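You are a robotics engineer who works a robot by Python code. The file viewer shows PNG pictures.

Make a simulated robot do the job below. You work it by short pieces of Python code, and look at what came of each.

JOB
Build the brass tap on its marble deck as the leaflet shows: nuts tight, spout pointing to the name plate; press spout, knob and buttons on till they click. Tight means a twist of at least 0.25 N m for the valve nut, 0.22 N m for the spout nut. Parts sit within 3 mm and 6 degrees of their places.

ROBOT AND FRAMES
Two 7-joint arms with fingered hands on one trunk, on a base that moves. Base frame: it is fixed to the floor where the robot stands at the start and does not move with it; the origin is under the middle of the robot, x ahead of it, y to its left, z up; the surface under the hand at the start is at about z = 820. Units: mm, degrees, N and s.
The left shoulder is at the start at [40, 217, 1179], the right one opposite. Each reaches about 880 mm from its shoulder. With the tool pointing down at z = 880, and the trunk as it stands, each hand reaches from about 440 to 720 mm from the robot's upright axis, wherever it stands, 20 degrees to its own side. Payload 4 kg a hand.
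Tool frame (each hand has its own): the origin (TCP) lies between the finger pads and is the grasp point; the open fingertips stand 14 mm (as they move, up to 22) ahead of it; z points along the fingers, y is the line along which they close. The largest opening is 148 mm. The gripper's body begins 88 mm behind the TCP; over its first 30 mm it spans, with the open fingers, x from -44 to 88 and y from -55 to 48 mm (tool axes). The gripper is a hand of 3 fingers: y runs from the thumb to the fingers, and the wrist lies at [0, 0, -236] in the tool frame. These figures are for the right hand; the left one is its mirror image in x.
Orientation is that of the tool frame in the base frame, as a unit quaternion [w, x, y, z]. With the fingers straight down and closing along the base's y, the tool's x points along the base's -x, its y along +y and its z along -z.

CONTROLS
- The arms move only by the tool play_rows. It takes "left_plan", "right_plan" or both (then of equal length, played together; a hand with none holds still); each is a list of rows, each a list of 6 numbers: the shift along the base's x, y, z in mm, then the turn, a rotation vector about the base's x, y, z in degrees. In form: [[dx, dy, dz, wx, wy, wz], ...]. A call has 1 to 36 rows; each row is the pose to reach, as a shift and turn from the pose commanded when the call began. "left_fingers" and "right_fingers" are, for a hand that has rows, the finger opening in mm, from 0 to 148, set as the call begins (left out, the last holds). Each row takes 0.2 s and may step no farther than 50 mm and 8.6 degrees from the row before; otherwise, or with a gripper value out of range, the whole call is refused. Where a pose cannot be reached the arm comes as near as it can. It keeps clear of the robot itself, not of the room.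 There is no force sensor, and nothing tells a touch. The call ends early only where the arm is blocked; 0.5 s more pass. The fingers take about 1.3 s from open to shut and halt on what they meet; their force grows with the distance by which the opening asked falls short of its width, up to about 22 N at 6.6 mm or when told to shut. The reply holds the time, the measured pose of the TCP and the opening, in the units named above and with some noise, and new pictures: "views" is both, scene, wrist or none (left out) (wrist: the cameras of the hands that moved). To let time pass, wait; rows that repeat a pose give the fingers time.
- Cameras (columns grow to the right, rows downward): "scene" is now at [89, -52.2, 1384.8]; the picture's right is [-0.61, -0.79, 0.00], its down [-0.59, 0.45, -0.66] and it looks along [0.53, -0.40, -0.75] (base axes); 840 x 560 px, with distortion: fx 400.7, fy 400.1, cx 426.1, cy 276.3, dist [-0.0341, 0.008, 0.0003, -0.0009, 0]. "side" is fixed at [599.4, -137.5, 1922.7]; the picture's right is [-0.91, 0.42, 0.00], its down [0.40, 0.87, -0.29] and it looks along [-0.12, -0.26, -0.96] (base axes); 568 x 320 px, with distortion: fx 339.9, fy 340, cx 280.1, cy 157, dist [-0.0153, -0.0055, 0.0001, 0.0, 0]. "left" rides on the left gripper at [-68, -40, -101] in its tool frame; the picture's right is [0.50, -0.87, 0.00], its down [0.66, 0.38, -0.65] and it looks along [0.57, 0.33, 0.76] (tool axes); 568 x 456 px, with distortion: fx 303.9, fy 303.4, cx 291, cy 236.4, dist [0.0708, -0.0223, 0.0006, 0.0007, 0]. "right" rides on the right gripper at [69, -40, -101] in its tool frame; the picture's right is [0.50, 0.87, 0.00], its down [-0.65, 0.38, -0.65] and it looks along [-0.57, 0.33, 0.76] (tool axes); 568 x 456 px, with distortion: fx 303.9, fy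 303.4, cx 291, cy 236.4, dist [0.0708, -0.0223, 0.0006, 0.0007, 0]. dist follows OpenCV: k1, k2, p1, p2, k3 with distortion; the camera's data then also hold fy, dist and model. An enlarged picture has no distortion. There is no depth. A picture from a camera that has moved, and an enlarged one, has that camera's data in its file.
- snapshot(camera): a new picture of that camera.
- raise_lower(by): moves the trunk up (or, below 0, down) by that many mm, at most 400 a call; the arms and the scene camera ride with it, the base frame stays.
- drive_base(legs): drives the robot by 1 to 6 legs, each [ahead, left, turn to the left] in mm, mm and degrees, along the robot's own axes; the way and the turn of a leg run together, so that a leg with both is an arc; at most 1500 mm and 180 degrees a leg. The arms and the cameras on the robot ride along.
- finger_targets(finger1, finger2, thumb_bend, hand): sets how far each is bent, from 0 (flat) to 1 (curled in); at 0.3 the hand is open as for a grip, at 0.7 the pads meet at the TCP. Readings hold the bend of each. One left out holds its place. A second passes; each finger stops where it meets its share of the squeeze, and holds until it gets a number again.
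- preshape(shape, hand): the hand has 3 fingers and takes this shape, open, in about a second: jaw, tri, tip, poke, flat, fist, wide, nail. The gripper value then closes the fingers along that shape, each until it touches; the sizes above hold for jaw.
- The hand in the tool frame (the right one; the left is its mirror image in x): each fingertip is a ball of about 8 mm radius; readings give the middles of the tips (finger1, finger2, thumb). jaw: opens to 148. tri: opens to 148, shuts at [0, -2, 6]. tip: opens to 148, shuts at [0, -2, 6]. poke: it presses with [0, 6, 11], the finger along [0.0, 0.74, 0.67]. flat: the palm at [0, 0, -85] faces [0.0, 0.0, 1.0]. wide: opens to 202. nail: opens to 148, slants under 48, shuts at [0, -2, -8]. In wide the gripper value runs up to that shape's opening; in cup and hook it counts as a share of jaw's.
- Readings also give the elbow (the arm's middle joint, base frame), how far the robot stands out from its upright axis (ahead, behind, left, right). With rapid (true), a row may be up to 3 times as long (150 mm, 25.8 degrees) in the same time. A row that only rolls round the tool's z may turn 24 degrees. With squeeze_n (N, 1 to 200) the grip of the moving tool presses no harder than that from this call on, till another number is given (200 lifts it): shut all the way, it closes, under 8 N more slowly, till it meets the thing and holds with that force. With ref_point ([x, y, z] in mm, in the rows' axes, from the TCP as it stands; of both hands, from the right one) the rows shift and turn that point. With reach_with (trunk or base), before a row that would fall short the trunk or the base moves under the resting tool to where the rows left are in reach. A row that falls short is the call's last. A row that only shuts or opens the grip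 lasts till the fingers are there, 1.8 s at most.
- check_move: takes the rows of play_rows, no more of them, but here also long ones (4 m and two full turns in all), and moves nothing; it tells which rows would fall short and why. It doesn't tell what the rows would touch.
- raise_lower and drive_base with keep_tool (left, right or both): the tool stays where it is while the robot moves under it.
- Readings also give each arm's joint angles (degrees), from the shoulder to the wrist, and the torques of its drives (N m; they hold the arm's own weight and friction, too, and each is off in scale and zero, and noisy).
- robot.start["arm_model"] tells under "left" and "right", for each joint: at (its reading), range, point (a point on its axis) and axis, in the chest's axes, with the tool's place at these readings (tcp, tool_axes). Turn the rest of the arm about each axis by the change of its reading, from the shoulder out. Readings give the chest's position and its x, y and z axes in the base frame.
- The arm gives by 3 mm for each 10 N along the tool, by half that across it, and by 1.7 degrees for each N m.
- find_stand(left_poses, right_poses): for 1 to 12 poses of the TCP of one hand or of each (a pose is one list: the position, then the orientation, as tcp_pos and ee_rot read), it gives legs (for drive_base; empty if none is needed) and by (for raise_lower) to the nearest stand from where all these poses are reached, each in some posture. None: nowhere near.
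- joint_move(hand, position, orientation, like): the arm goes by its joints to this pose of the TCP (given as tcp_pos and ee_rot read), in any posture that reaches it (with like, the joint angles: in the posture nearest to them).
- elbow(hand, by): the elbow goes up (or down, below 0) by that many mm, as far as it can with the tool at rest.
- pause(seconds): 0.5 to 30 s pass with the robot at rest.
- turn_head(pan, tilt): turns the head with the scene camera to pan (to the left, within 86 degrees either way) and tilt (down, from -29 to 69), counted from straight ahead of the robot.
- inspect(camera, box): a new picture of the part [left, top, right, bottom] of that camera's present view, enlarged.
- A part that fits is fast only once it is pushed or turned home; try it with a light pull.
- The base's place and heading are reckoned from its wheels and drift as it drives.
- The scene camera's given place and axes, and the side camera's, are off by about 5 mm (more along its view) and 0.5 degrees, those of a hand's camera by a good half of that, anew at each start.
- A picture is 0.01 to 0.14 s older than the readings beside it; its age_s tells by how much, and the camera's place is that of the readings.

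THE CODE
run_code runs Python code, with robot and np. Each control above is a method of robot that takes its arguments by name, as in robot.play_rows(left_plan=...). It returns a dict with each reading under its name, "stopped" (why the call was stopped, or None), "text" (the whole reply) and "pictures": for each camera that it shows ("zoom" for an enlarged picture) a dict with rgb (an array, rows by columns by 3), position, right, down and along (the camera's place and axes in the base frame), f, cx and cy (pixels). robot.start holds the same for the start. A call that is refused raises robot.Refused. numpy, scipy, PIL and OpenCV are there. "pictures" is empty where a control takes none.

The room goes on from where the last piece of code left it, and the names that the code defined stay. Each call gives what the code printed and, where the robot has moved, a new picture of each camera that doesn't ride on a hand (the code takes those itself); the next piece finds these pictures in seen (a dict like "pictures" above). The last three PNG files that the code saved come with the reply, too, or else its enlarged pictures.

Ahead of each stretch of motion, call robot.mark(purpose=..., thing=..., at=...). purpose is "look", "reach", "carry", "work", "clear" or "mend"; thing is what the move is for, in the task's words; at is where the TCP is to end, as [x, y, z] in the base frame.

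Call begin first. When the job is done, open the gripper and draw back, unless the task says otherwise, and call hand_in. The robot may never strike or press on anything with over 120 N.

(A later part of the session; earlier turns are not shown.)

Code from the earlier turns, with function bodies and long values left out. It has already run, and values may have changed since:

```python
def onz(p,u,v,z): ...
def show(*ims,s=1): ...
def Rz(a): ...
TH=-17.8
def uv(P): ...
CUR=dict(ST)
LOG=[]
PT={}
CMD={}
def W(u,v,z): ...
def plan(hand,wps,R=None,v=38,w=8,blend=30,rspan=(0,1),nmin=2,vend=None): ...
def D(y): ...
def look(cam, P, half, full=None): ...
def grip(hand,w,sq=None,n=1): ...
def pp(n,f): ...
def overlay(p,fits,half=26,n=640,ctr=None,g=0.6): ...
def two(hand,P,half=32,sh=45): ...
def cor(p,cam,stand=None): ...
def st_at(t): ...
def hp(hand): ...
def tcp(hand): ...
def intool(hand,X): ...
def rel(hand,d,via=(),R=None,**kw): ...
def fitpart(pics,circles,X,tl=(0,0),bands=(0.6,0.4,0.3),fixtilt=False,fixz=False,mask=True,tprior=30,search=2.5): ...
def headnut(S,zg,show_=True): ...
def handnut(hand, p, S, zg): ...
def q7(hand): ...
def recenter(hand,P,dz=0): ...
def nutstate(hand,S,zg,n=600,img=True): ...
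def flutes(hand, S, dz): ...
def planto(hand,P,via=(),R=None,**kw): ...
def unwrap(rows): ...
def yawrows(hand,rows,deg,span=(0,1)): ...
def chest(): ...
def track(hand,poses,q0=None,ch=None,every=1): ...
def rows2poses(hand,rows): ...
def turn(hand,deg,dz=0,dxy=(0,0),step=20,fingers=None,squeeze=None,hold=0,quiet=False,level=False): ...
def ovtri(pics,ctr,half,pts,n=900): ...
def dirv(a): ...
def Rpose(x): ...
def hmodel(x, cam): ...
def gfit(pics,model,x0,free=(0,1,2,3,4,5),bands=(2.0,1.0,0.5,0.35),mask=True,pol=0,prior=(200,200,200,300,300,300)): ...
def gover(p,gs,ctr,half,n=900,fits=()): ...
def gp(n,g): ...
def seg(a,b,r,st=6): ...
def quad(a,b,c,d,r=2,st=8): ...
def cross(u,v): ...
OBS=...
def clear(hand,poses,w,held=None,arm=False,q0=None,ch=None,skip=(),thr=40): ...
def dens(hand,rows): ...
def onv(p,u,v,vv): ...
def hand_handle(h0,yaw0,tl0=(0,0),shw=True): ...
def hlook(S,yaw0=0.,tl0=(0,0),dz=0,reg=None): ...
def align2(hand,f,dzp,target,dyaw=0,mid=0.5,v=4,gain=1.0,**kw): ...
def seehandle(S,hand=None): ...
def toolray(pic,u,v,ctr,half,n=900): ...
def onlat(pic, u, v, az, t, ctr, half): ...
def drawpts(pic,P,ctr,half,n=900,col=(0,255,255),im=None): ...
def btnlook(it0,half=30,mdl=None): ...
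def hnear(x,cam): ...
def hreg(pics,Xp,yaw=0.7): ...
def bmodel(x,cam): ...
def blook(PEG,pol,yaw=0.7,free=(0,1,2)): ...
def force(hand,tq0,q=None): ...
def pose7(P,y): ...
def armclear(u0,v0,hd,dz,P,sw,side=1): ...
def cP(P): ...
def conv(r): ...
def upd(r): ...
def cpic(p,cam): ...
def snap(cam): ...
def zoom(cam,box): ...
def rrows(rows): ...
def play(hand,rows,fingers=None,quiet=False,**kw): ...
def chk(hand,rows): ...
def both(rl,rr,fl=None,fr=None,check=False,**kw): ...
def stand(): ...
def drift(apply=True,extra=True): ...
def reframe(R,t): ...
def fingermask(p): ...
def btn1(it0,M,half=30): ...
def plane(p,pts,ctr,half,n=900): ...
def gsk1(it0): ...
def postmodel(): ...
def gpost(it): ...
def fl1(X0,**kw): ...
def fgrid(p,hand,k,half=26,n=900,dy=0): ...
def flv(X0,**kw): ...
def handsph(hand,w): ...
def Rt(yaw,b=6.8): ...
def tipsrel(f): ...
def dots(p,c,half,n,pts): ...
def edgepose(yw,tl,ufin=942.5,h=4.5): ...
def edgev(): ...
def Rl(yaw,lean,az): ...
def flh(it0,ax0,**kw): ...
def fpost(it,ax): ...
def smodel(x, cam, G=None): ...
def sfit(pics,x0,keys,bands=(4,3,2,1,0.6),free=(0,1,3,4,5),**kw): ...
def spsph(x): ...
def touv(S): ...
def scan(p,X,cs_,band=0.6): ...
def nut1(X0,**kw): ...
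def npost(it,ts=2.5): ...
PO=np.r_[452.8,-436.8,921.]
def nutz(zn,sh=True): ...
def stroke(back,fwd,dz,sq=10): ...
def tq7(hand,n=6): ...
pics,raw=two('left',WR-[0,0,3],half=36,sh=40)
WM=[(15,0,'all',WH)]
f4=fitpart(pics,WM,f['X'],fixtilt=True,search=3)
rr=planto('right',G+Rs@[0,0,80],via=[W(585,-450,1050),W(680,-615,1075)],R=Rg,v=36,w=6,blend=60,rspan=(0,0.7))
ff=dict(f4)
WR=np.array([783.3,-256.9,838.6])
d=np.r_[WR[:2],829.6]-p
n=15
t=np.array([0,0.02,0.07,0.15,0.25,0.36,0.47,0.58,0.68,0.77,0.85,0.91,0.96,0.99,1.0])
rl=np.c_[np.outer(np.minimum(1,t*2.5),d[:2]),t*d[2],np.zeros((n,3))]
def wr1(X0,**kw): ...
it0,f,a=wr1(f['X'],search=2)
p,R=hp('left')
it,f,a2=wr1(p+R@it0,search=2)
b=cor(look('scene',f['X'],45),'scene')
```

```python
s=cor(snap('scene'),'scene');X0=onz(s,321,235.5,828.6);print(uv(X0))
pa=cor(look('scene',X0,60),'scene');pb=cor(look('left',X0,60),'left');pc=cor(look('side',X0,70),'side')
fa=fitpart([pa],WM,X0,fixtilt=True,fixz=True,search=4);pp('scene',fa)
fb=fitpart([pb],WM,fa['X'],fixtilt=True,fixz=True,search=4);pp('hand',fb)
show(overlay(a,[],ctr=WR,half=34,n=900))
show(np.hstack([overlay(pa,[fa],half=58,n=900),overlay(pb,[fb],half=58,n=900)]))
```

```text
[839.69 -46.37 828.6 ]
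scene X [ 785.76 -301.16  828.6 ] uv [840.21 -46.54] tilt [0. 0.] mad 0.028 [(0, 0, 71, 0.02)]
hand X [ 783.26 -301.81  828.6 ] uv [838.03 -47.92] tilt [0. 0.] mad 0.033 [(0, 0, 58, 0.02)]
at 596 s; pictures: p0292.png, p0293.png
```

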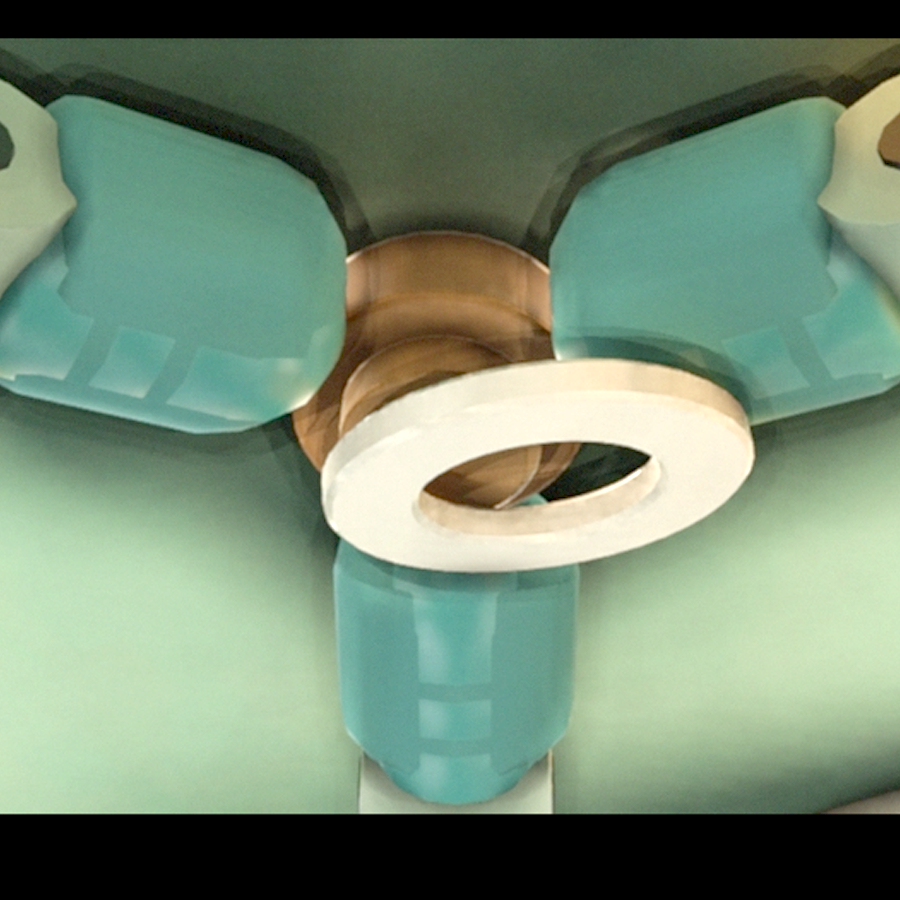

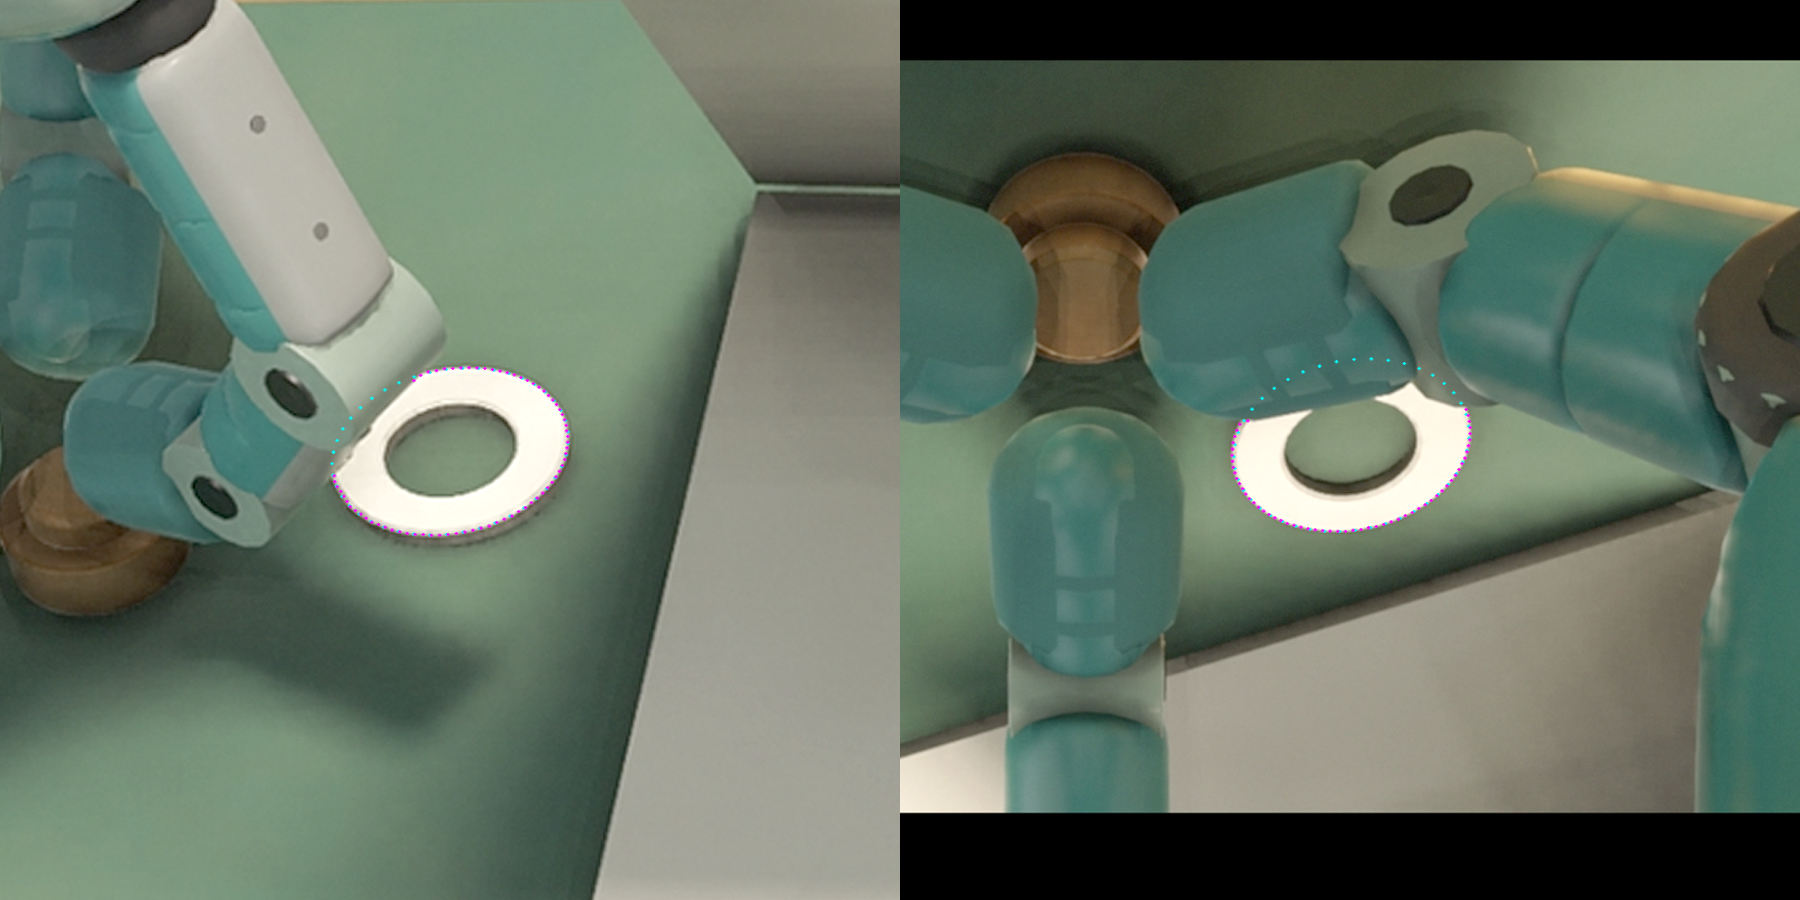

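```python
RG=np.r_[(fa['X'][:2]+fb['X'][:2])/2,828.6]
OBS['white']=np.r_[seg(np.r_[uv(WR)[:2],826],np.r_[uv(WR)[:2],829],12.5),[np.r_[uv(WR)[:2],834,8]]]
prev=None
for c in LOG:
    if c['left_shape']!=prev: print(c['time'],c['left_shape'],c['left_bend'],c['left_fingertips'])
    prev=c['left_shape']
cl=W(830,-79,930)
pa=cor(look('scene',cl,150),'scene');pc=cor(look('side',cl,150),'side')
Lf=OBS['leaflet'];E=Lf[Lf[:,1]>-84];print(E[::8])
Ew=E[:,:3]@Rz(TH).T
show(np.hstack([dots(pa,cl,130,950,Ew),dots(pc,cl,130,950,Ew)]))
for y,lean in ((60,0),(60,6),(50,6),(70,6)):
    R=Rl(y,lean,y+90);tip=R@np.array([26.3,15.2,2.0]);P=RG-[0,0,2.2]-tip
    print(y,lean,uv(P),np.degrees(np.arctan2(*uv(tip)[1::-1])));clear('left',[(P,R),(P+dirv(40)*42,R)],46,arm=True,skip=('deck',));track('left',[(P,R),(P+dirv(40)*42,R)])
```

```text
2.6 jaw [0.3, 0.3, 0.3] [[-70.4, 40.5, 6.2], [71.4, 40.6, 6.6], [0.3, -81.2, 5.5]]
276.5 nail [0.31, 0.31, 0.33] [[-69.7, 40.3, 5.9], [69.0, 40.0, 6.1], [-0.1, -80.3, 5.9]]
370.7 jaw [0.31, 0.31, 0.32] [[-70.1, 41.1, 5.9], [70.3, 40.5, 6.4], [-0.8, -80.6, 5.4]]
400.1 nail [0.31, 0.31, 0.33] [[-70.6, 40.0, 5.7], [68.7, 39.5, 7.1], [-0.7, -79.6, 5.7]]
410.4 flat [0.59, 0.59, 0.77] [[-15.7, 13.7, 15.1], [17.8, 10.4, 14.8], [0.0, 30.0, -7.0]]
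411.8 fingers [0.61, 0.6, 0.95] [[-12.6, 13.0, 15.1], [14.4, 7.7, 14.9], [0.2, 3.6, 6.1]]
443.0 jaw [0.31, 0.33, 0.33] [[-69.4, 40.2, 7.4], [64.1, 37.3, 9.2], [-0.1, -81.0, 6.3]]
588.1 nail [0.3, 0.31, 0.32] [[-70.5, 41.6, 6.0], [69.4, 40.1, 6.3], [-0.5, -81.2, 5.7]]
[[ 737.    -74.6  1092.      2.  ]
 [ 768.18  -76.12 1037.85    2.  ]
 [ 799.36  -77.64  983.69    2.  ]
 [ 830.54  -79.15  929.54    2.  ]
 [ 861.72  -80.67  875.38    2.  ]
 [ 736.57  -82.48 1092.02    2.  ]]
60 0 [865.43 -32.05 828.4 ] -150.02562603015633
{'leaflet': (12.5, 0, [865, -32, 963]), 'white': (16.5, 1, [852, -32, 841])}
0 [865. -32. 828.] [  85.   28. -106.   50. -107.   87.  -24.] 0.0 elbow [ 622.   81. 1140.]
1 [898.  -5. 828.] [  83.   21. -105.   26. -104.   91.  -42.] 0.0 elbow [ 628.   35. 1125.]
60 6 [865.18 -31.91 829.98] -149.54594273038737
{'leaflet': (11.3, 0, [853, -25, 964]), 'white': (14.7, 1, [850, -31, 840])}
0 [865. -32. 830.] [  85.   34. -104.   61. -109.   80.  -16.] 0.0 elbow [ 612.  115. 1142.]
1 [897.  -5. 830.] [  84.   30. -103.   44. -105.   81.  -29.] 0.0 elbow [ 618.   90. 1134.]
50 6 [867.44 -36.67 829.98] -159.54594273038737
{'leaflet': (10.9, 0, [857, -28, 964]), 'white': (11.2, 1, [849, -27, 840])}
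0 [867. -37. 830.] [  85.   33. -104.   58. -107.   80.  -28.] 0.0 elbow [ 613.  109. 1141.]
1 [900. -10. 830.] [  83.   29. -103.   41. -104.   82.  -42.] 0.0 elbow [ 620.   82. 1132.]
70 6 [862.12 -27.61 829.98] -139.54594273038737
{'leaflet': (11.0, 0, [849, -23, 964]), 'white': (10.2, 0, [856, 4, 836]), 'knob': (36.6, 0, [847, 39, 862])}
0 [862. -28. 830.] [  85.   35. -104.   63. -111.   80.   -4.] 0.0 elbow [ 610.  120. 1143.]
1 [894.  -1. 830.] [  84.   31. -103.   47. -107.   81.  -17.] 0.0 elbow [ 616.   98. 1135.]
at 596 s; pictures: p0294.png
```

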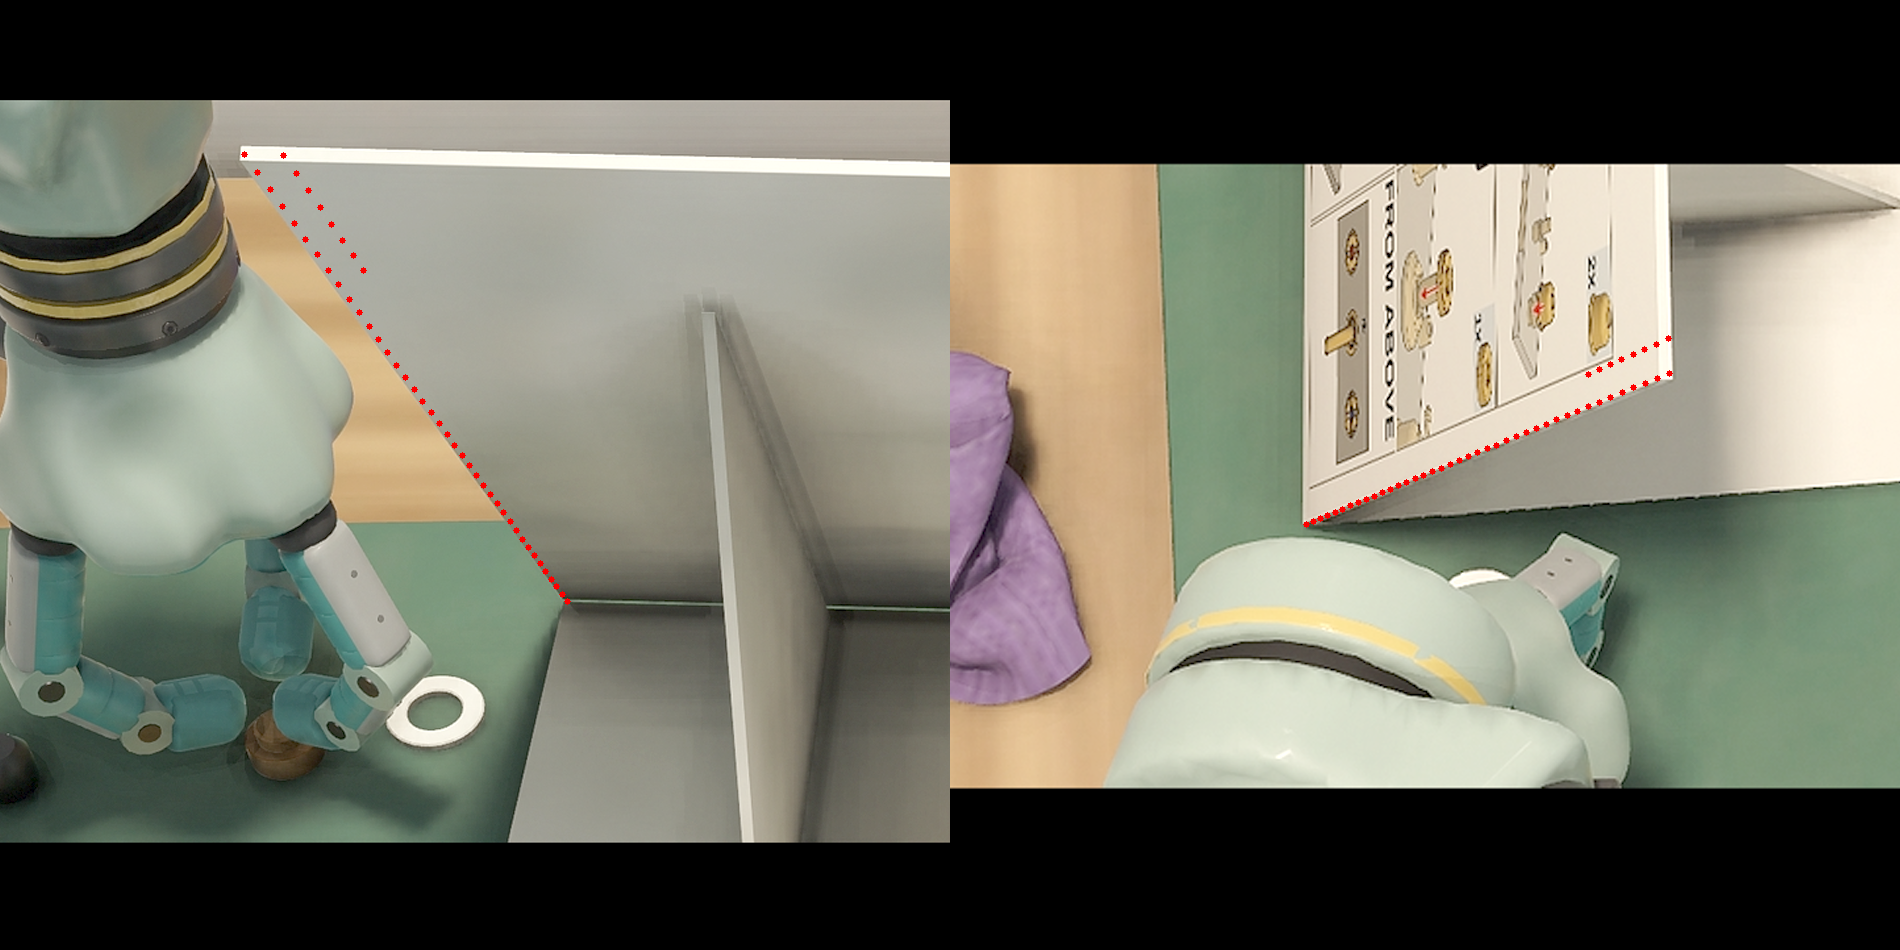

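```python
Rd=Rl(60,6,150);tipL=np.array([26.3,15.2,2.0]);Pd=RG-[0,0,2.2]-Rd@tipL
robot.mark(purpose='mend',thing='white ring',at=[float(x) for x in Pd])
rows=planto('left',Pd+[0,0,9],via=[Pd+[0,0,22]+dirv(120)*6],R=Rd,v=12,w=5,blend=15,rspan=(0,0.8))
ps_=rows2poses('left',rows);c=clear('left',ps_,46,arm=True,skip=('deck',));r=chk('left',rows)
if min(v[0] for k,v in c.items() if k!='deck')>2:
    play('left',rows,45)
    pics,raw=two('left',RG+[0,0,6],half=40,sh=45)
    f=fitpart([pics[0]],WM,RG,fixtilt=True,fixz=True,search=4);pp('hand',f)
    p,R=hp('left');T=np.array(CUR['left_fingertips']);tp=p+R@(T[1]+[0,0,3]);print('tip',tp,uv(tp))
    show(np.hstack([dots(pics[0],RG+[0,0,6],36,900,[tp,np.r_[tp[:2],828.6],f['X']]),dots(pics[1],RG+[0,0,6],42,900,[tp,np.r_[tp[:2],828.6]])]))
```

```text
{'leaflet': (13.8, 9, [854, -25, 973]), 'white': (12.2, 2, [828, 17, 857]), 'knob': (24.7, 1, [811, 39, 861])}
10 every row is in reach
t=597.9 left p=[ 814.06 -294.79  840.86] lag=[-2.93 -2.27  0.34] yaw'=60.0 tilt=[ 3.73 -4.46] w=46.9 q=[  86.   35. -104.   62. -109.   80.  -16.] elbow_uv=[ 604.  120. 1150.]
   tips=[[-25.9, 15.0, -7.9], [27.7, 14.7, -8.9], [-0.4, -30.7, -8.1]] tq=[20.4, -0.18, 5.75, -0.44, -0.05, -0.41, 0.06]
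hand X [ 783.83 -302.    828.6 ] uv [838.63 -47.94] tilt [0. 0.] mad 0.099 [(0, 0, 50, 0.08)]
tip [ 783.32 -302.08  845.35] [838.17 -48.16 845.35]
at 598 s; pictures: scene, side, p0295.png
```

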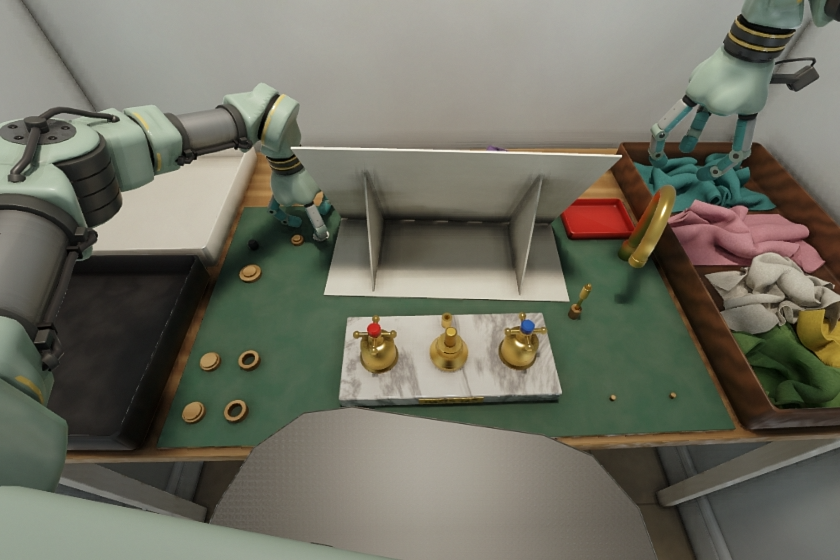

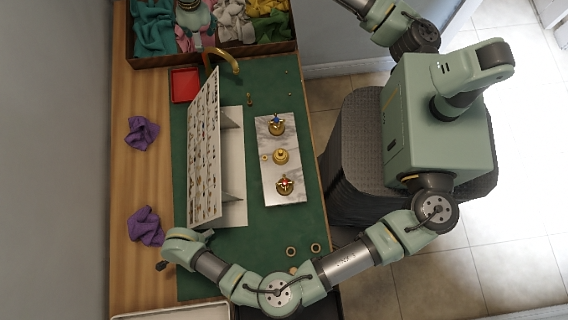

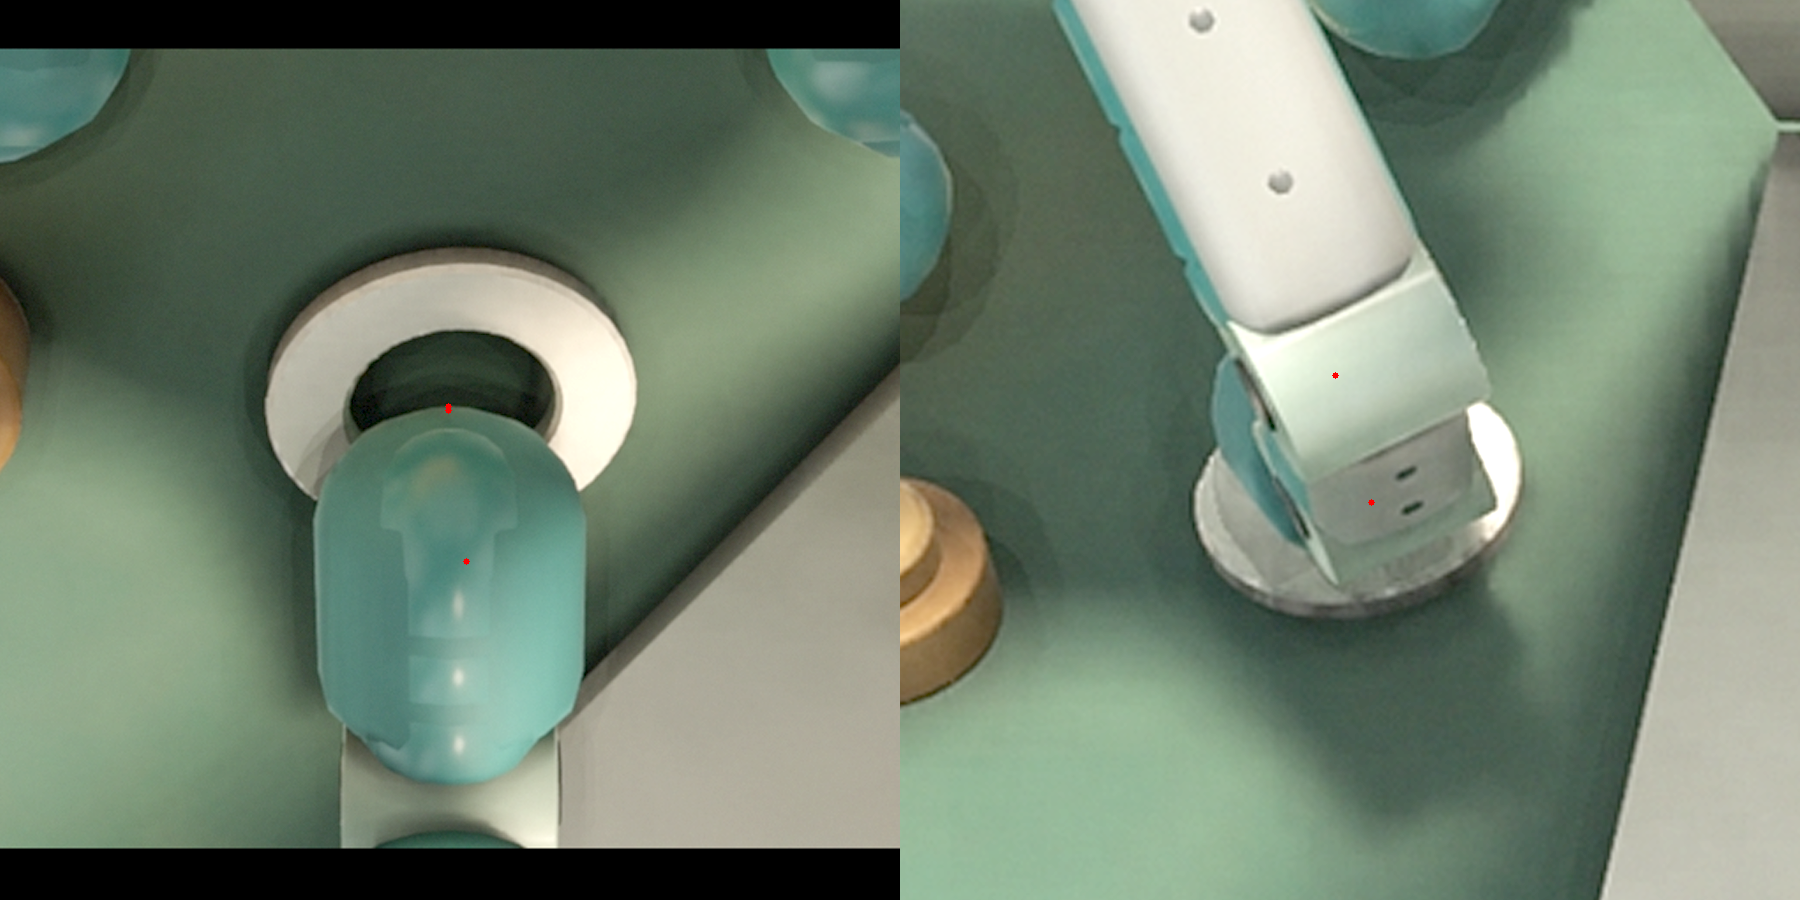

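```python
tq0=np.array(CUR['left_joint torques'])
rel('left',dirv(42)*16+[0,0,-11.2],via=[[0,0,-11.2]],v=4,blend=1)
print('force',force('left',tq0).round(1))
X0=RG+dirv(42)*12
pics,raw=two('left',X0+[0,0,4],half=40,sh=45)
f=fitpart([pics[0]],WM,X0,fixtilt=True,fixz=True,search=8);pp('hand',f)
show(np.hstack([overlay(pics[0],[f],ctr=X0+[0,0,4],half=36,n=900),overlay(pics[1],[],ctr=X0+[0,0,4],half=42,n=900)]))
```

```text
t=600.2 left p=[ 828.   -289.45  830.26] lag=[-3.42 -3.14  3.24] yaw'=60.0 tilt=[ 3.68 -4.54] w=46.5 q=[  85.   34. -104.   56. -107.   80.  -20.] elbow_uv=[ 611.  111. 1144.]
   tips=[[-25.5, 14.4, -9.1], [25.2, 14.3, -8.2], [-0.4, -30.7, -8.1]] tq=[18.26, 0.91, 3.76, -0.86, -0.51, -0.51, 0.02]
force [-1.7 -1.4  5.1]
hand X [ 797.89 -296.57  828.6 ] uv [850.35 -38.46] tilt [0. 0.] mad 0.095 [(0, 0, 67, 0.09)]
at 600 s; pictures: scene, side, p0296.png
```

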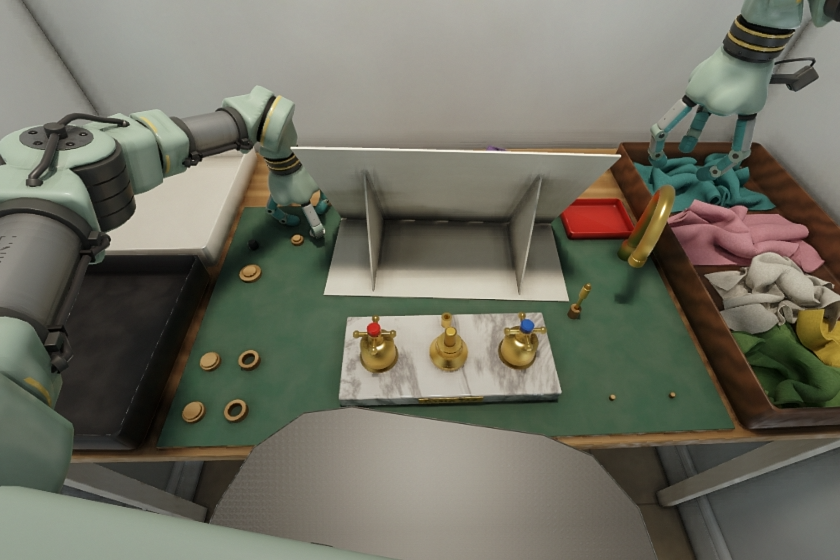

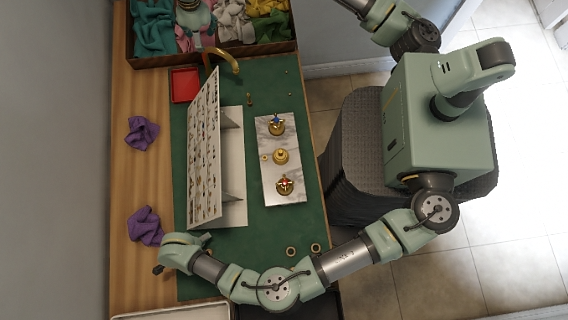

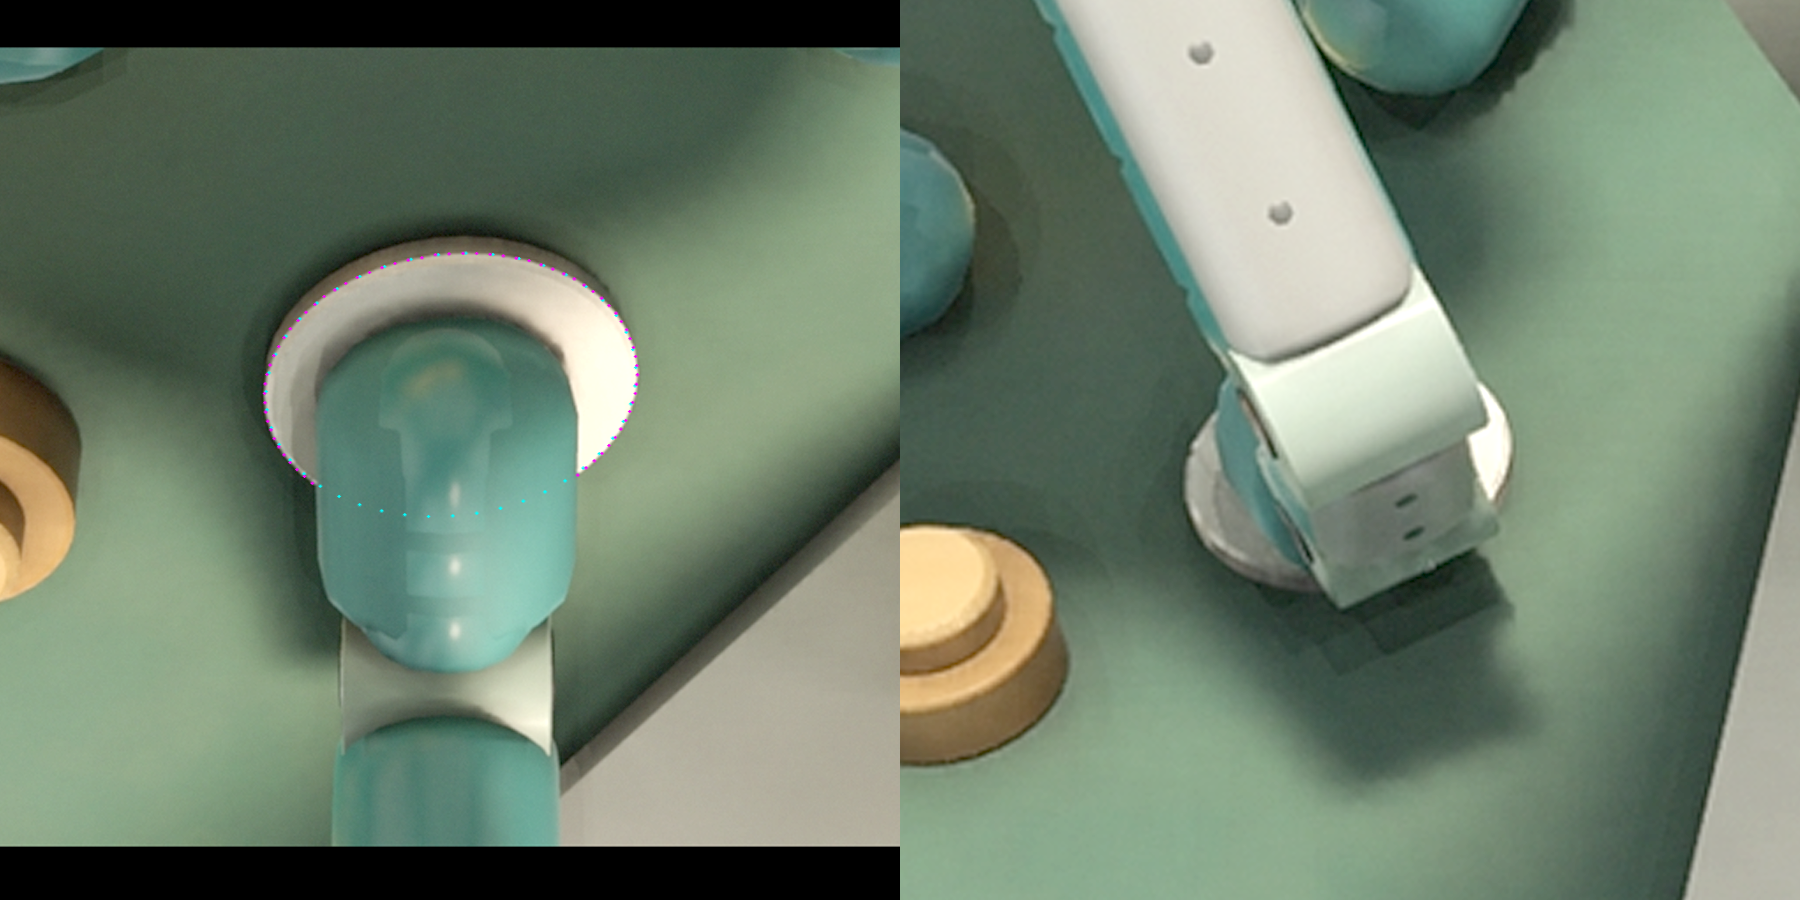

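```python
rows=plan('left',[CMD['left'][0]+dirv(50)*25],v=6);r=chk('left',rows)
play('left',rows)
X0=f['X']+dirv(50)*25
f=fitpart([cor(look('left',X0,40),'left')],WM,X0,fixtilt=True,fixz=True,search=4);pp('hand',f);RG=f['X'].copy()
p=tcp('left')
rows=planto('left',np.r_[RG[:2],836],via=[p+[0,0,10]-dirv(50)*3,np.r_[RG[:2],840]+dirv(50)*4],R=D(60),v=8,w=2.5,blend=6,rspan=(0.15,0.9))
c=clear('left',rows2poses('left',rows),46,arm=True,skip=('deck',));r=chk('left',rows)
if 'every row' in r['text']:
    play('left',rows,41)
    it,f,a=wr1(RG,fixtilt=True,fixz=True,search=3)
    f_=fitpart([a],WM,f['X'],fixtilt=True,search=1);pp('z',f_)
    b=cor(look('scene',RG,45),'scene')
    show(np.hstack([overlay(a,[f],half=34,n=900),overlay(b,[],ctr=RG,half=42,n=900)]))
```

```text
7 every row is in reach
t=601.9 left p=[ 850.1  -276.83  831.28] lag=[-4.17 -4.78  4.54] yaw'=60.0 tilt=[ 3.79 -4.45] w=47.5 q=[  84.   32. -103.   48. -105.   81.  -28.] elbow_uv=[ 615.   99. 1139.]
   tips=[[-24.8, 16.3, -8.4], [27.3, 16.4, -7.6], [-0.4, -30.7, -8.1]] tq=[17.74, 0.61, 3.18, -1.16, -0.47, -0.7, 0.04]
hand X [ 818.63 -284.06  828.6 ] uv [866.28 -20.21] tilt [0. 0.] mad 0.099 [(0, 0, 67, 0.1)]
{'leaflet': (24.0, 7, [866, -21, 971]), 'white': (14.3, 0, [846, -32, 845])}
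8 every row is in reach
t=604.0 left p=[ 818.15 -281.76  832.42] lag=[-2.9  -2.57  0.38] yaw'=60.0 tilt=[ 0.08 -0.13] w=40.4 q=[  86.   31. -106.   53. -107.   86.  -24.] elbow_uv=[ 615.   92. 1149.]
   tips=[[-25.2, 13.6, -8.0], [23.4, 14.0, -8.3], [0.7, -28.0, -7.7]] tq=[20.68, 0.85, 5.0, -0.26, -0.14, -0.37, 0.11]
hand X [ 821.37 -281.5   828.6 ] uv [868.1  -16.94] tilt [0. 0.] mad 0.172 [(0, 0, 90, 0.1), (0, 1, 41, -0.21)]
intool [-2.56 -1.96  3.83]
z X [ 821.9  -281.51  829.48] uv [868.61 -16.78] tilt [0. 0.] mad 0.018 [(0, 0, 90, 0.01)]
at 604 s; pictures: scene, side, p0297.png
```

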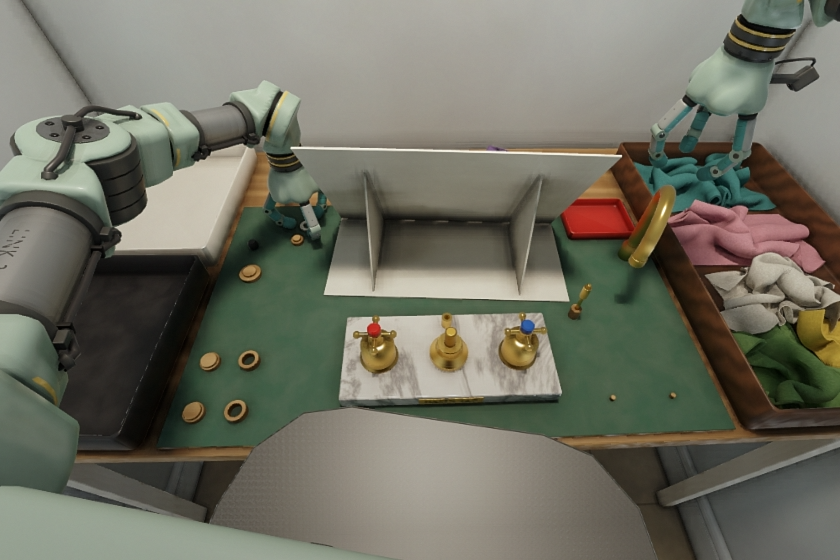

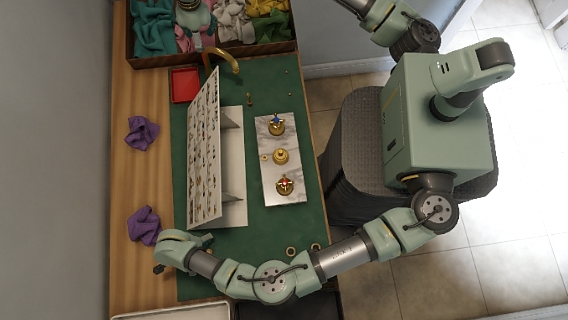

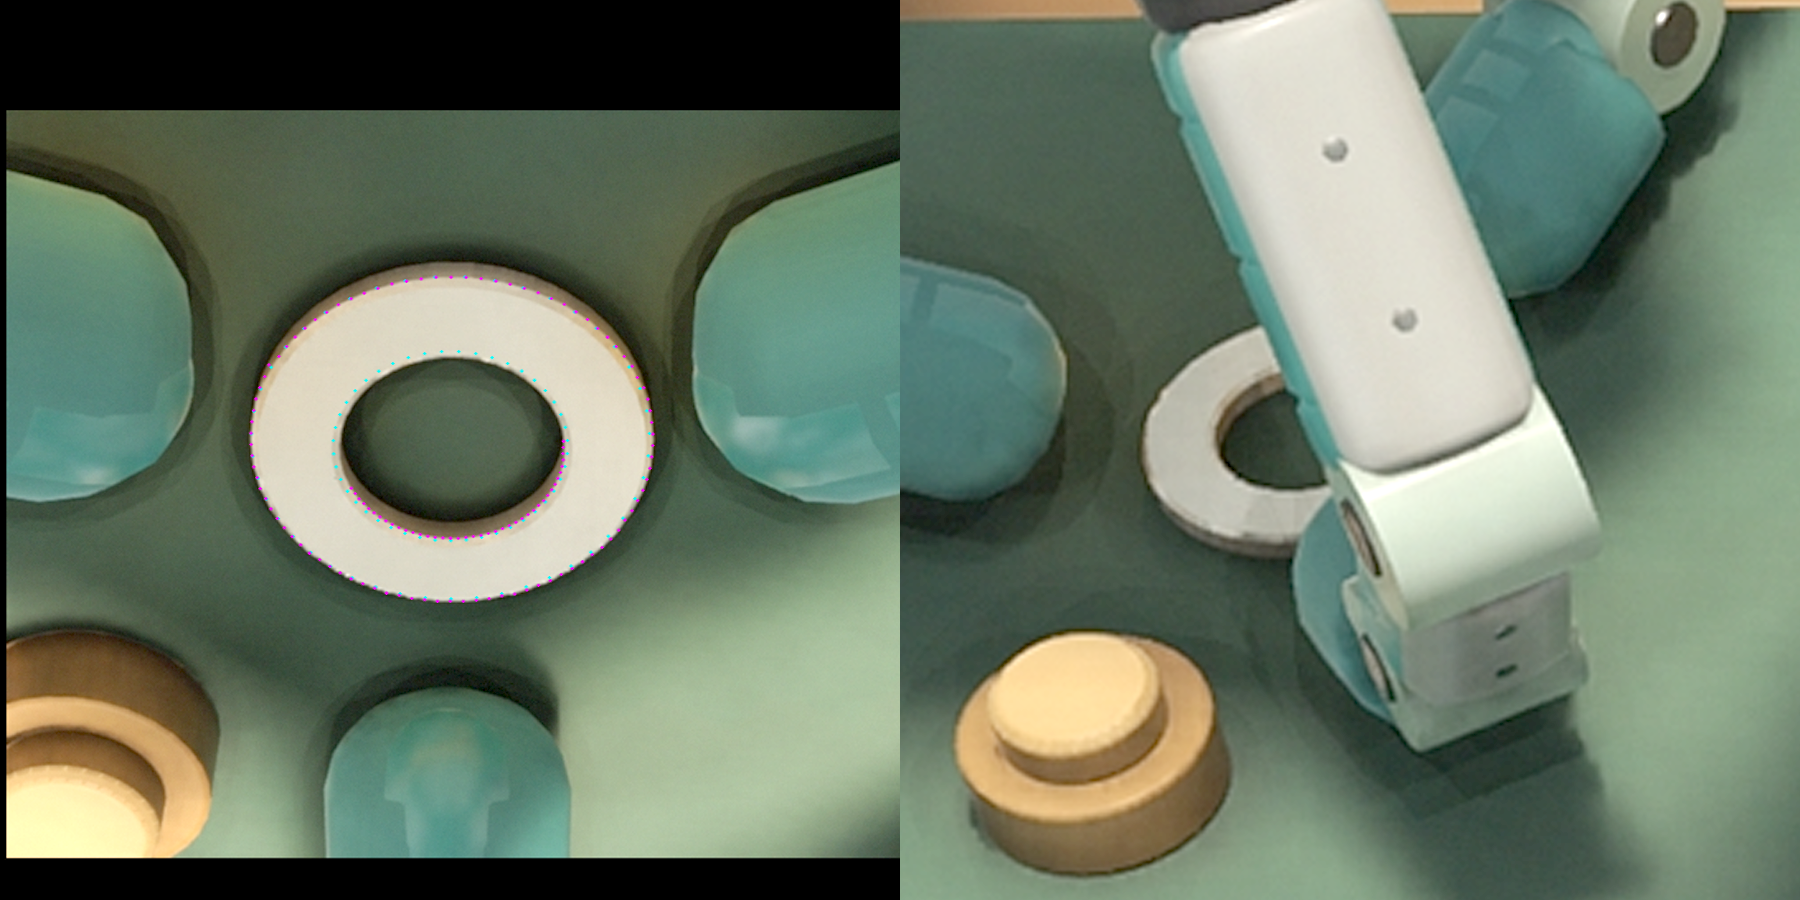

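```python
RG=f_['X'].copy();tq0=np.array(CUR['left_joint torques'])
robot.mark(purpose='mend',thing='white ring',at=[float(RG[0]),float(RG[1]),829])
p=tcp('left');d=RG-p
rel('left',[d[0]+0.3,d[1],-4.0],via=[[d[0]+0.3,d[1],-0.5]],v=2.5,blend=1)
print('force',force('left',tq0).round(1))
it,f,a0=wr1(RG,fixtilt=True,fixz=True,search=3)
grip('left',0,sq=5,n=3)
print('force',force('left',tq0).round(1))
it,f,a=wr1(RG,search=3)
b=cor(look('scene',RG,45),'scene')
show(np.hstack([overlay(a0,[],ctr=RG,half=30,n=640),overlay(a,[f],ctr=RG,half=30,n=640),overlay(b,[],ctr=RG,half=36,n=640)]))
```

```text
t=605.8 left p=[ 822.07 -281.47  829.13] lag=[-2.34 -2.93  1.18] yaw'=60.0 tilt=[ 0.15 -0.13] w=41.2 q=[  85.   30. -106.   50. -106.   86.  -26.] elbow_uv=[ 618.   90. 1145.]
   tips=[[-25.1, 13.7, -8.4], [24.4, 14.6, -9.6], [0.7, -28.0, -7.7]] tq=[19.22, 1.11, 4.4, -0.31, -0.09, -0.12, 0.12]
force [ 1.  -0.8  1.6]
hand X [ 821.12 -281.25  829.48] uv [867.79 -16.77] tilt [0. 0.] mad 0.052 [(0, 0, 90, 0.02), (0, 1, 38, -0.33)]
intool [ 0.55  0.81 -0.36]
t=607.0 left p=[ 821.92 -281.17  829.37] lag=[-2.44 -2.53  1.38] yaw'=60.0 tilt=[ 0.11 -0.1 ] w=24.8 q=[  85.   30. -106.   50. -106.   86.  -26.] elbow_uv=[ 618.   89. 1144.]
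   tips=[[-17.4, 8.6, -7.4], [17.0, 9.5, -8.1], [0.0, -20.5, -8.4]] tq=[19.21, -0.07, 3.93, -0.82, -0.02, -0.37, 0.03]
force [0.2 0.3 3.3]
hand X [ 821.66 -282.28  825.07] uv [868.62 -17.59] tilt [2.43 0.33] mad 0.024 [(0, 0, 25, 0.02), (0, 1, 49, -0.0)]
intool [ 0.94 -0.64  4.3 ]
at 607 s; pictures: scene, side, p0298.png
```

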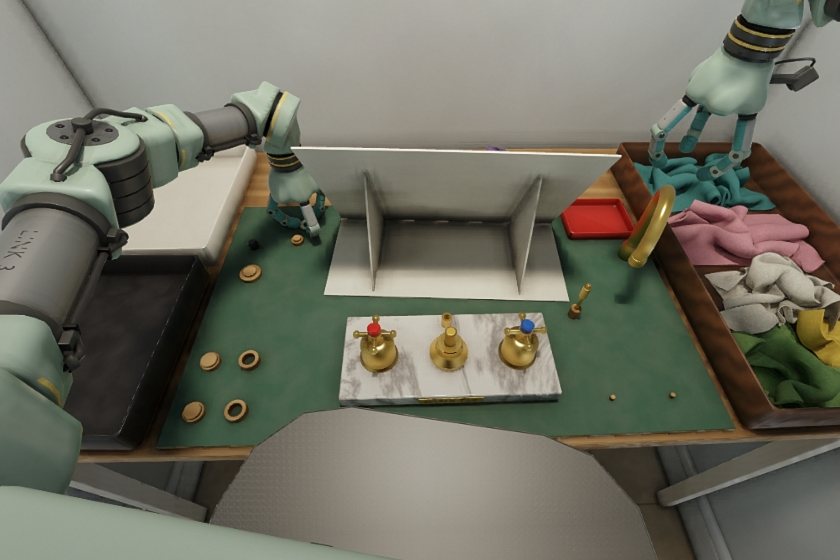

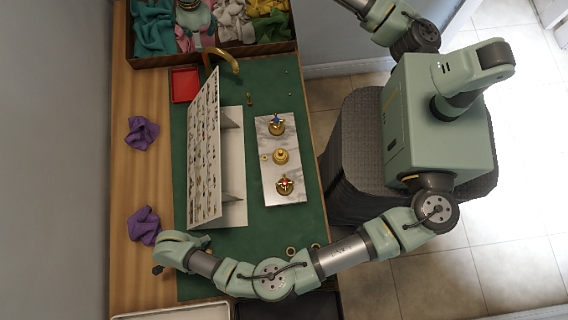

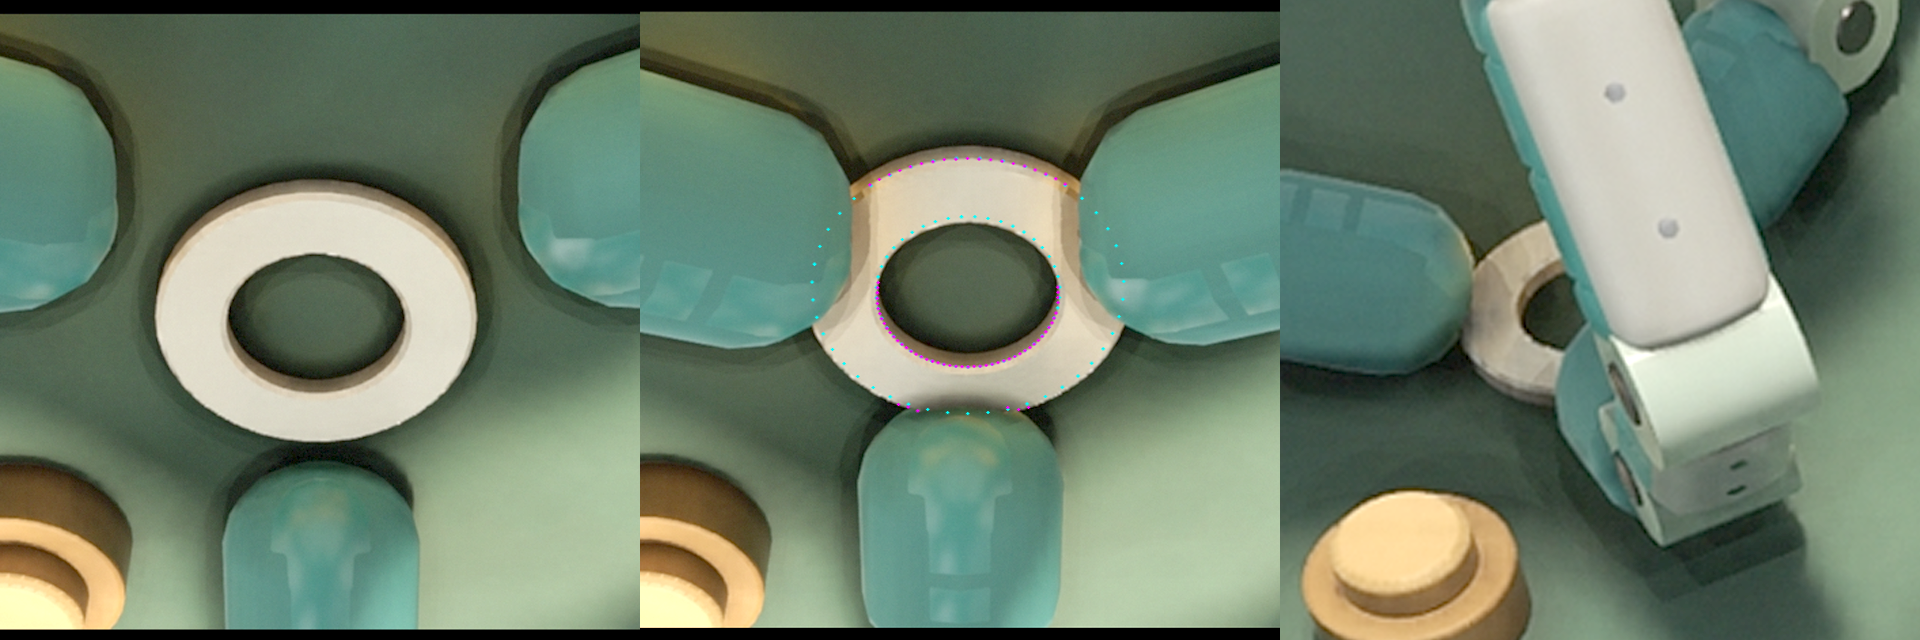

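```python
def wr1(X0,**kw):
    a=cor(look('left',X0,36),'left');f=fitpart([a],WM+[(8.52,0,(180,100),0),(8.3,-0.3,(0,70),0)],X0,**kw);pp('hand',f);it=intool('left',f['X']);print('intool',it);return it,f,a
ft=fitpart([a0],WM+[(8.52,0,(180,100),0),(8.3,-0.3,(0,70),0)],RG,search=2);pp('before',ft)
it0,f,a=wr1(RG,search=2)
robot.mark(purpose='carry',thing='white ring',at=[float(PO[0]),float(PO[1]),926])
play('left',np.array([[0,0,z_,0,0,0] for z_ in (3,8,13,16)]))
p,R=hp('left');it,f,a2=wr1(p+R@it0,search=2)
b=cor(look('scene',f['X'],45),'scene')
show(np.hstack([overlay(a2,[f],half=34,n=900),overlay(b,[],ctr=f['X'],half=42,n=900)]))
```

```text
before X [ 821.27 -281.22  829.69] uv [867.92 -16.7 ] tilt [-0.33 -0.01] mad 0.048 [(0, 0, 90, 0.02), (0, 1, 50, -0.07), (0, 2, 35, -0.05)]
hand X [ 824.27 -281.71  828.94] uv [870.92 -16.25] tilt [0.09 0.12] mad 0.048 [(0, 0, 46, 0.05), (0, 1, 50, -0.05), (0, 2, 35, -0.05)]
intool [-1.38 -1.97  0.44]
t=608.2 left p=[ 822.49 -281.44  843.93] lag=[-2.84 -2.03 -0.72] yaw'=60.0 tilt=[ 0.15 -0.13] w=25.1 q=[  87.   31. -107.   52. -106.   88.  -25.] elbow_uv=[ 619.   94. 1151.]
   tips=[[-16.5, 10.3, -9.1], [17.7, 9.3, -9.0], [0.5, -21.7, -8.8]] tq=[21.58, 0.19, 4.58, -0.56, -0.03, -0.19, 0.05]
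hand X [ 825.08 -282.14  844.06] uv [871.83 -16.41] tilt [-0.57 -0.08] mad 0.041 [(0, 0, 45, 0.03), (0, 1, 43, -0.04), (0, 2, 35, -0.01)]
intool [-1.45 -2.25 -0.13]
at 608 s; pictures: scene, side, p0299.png
```

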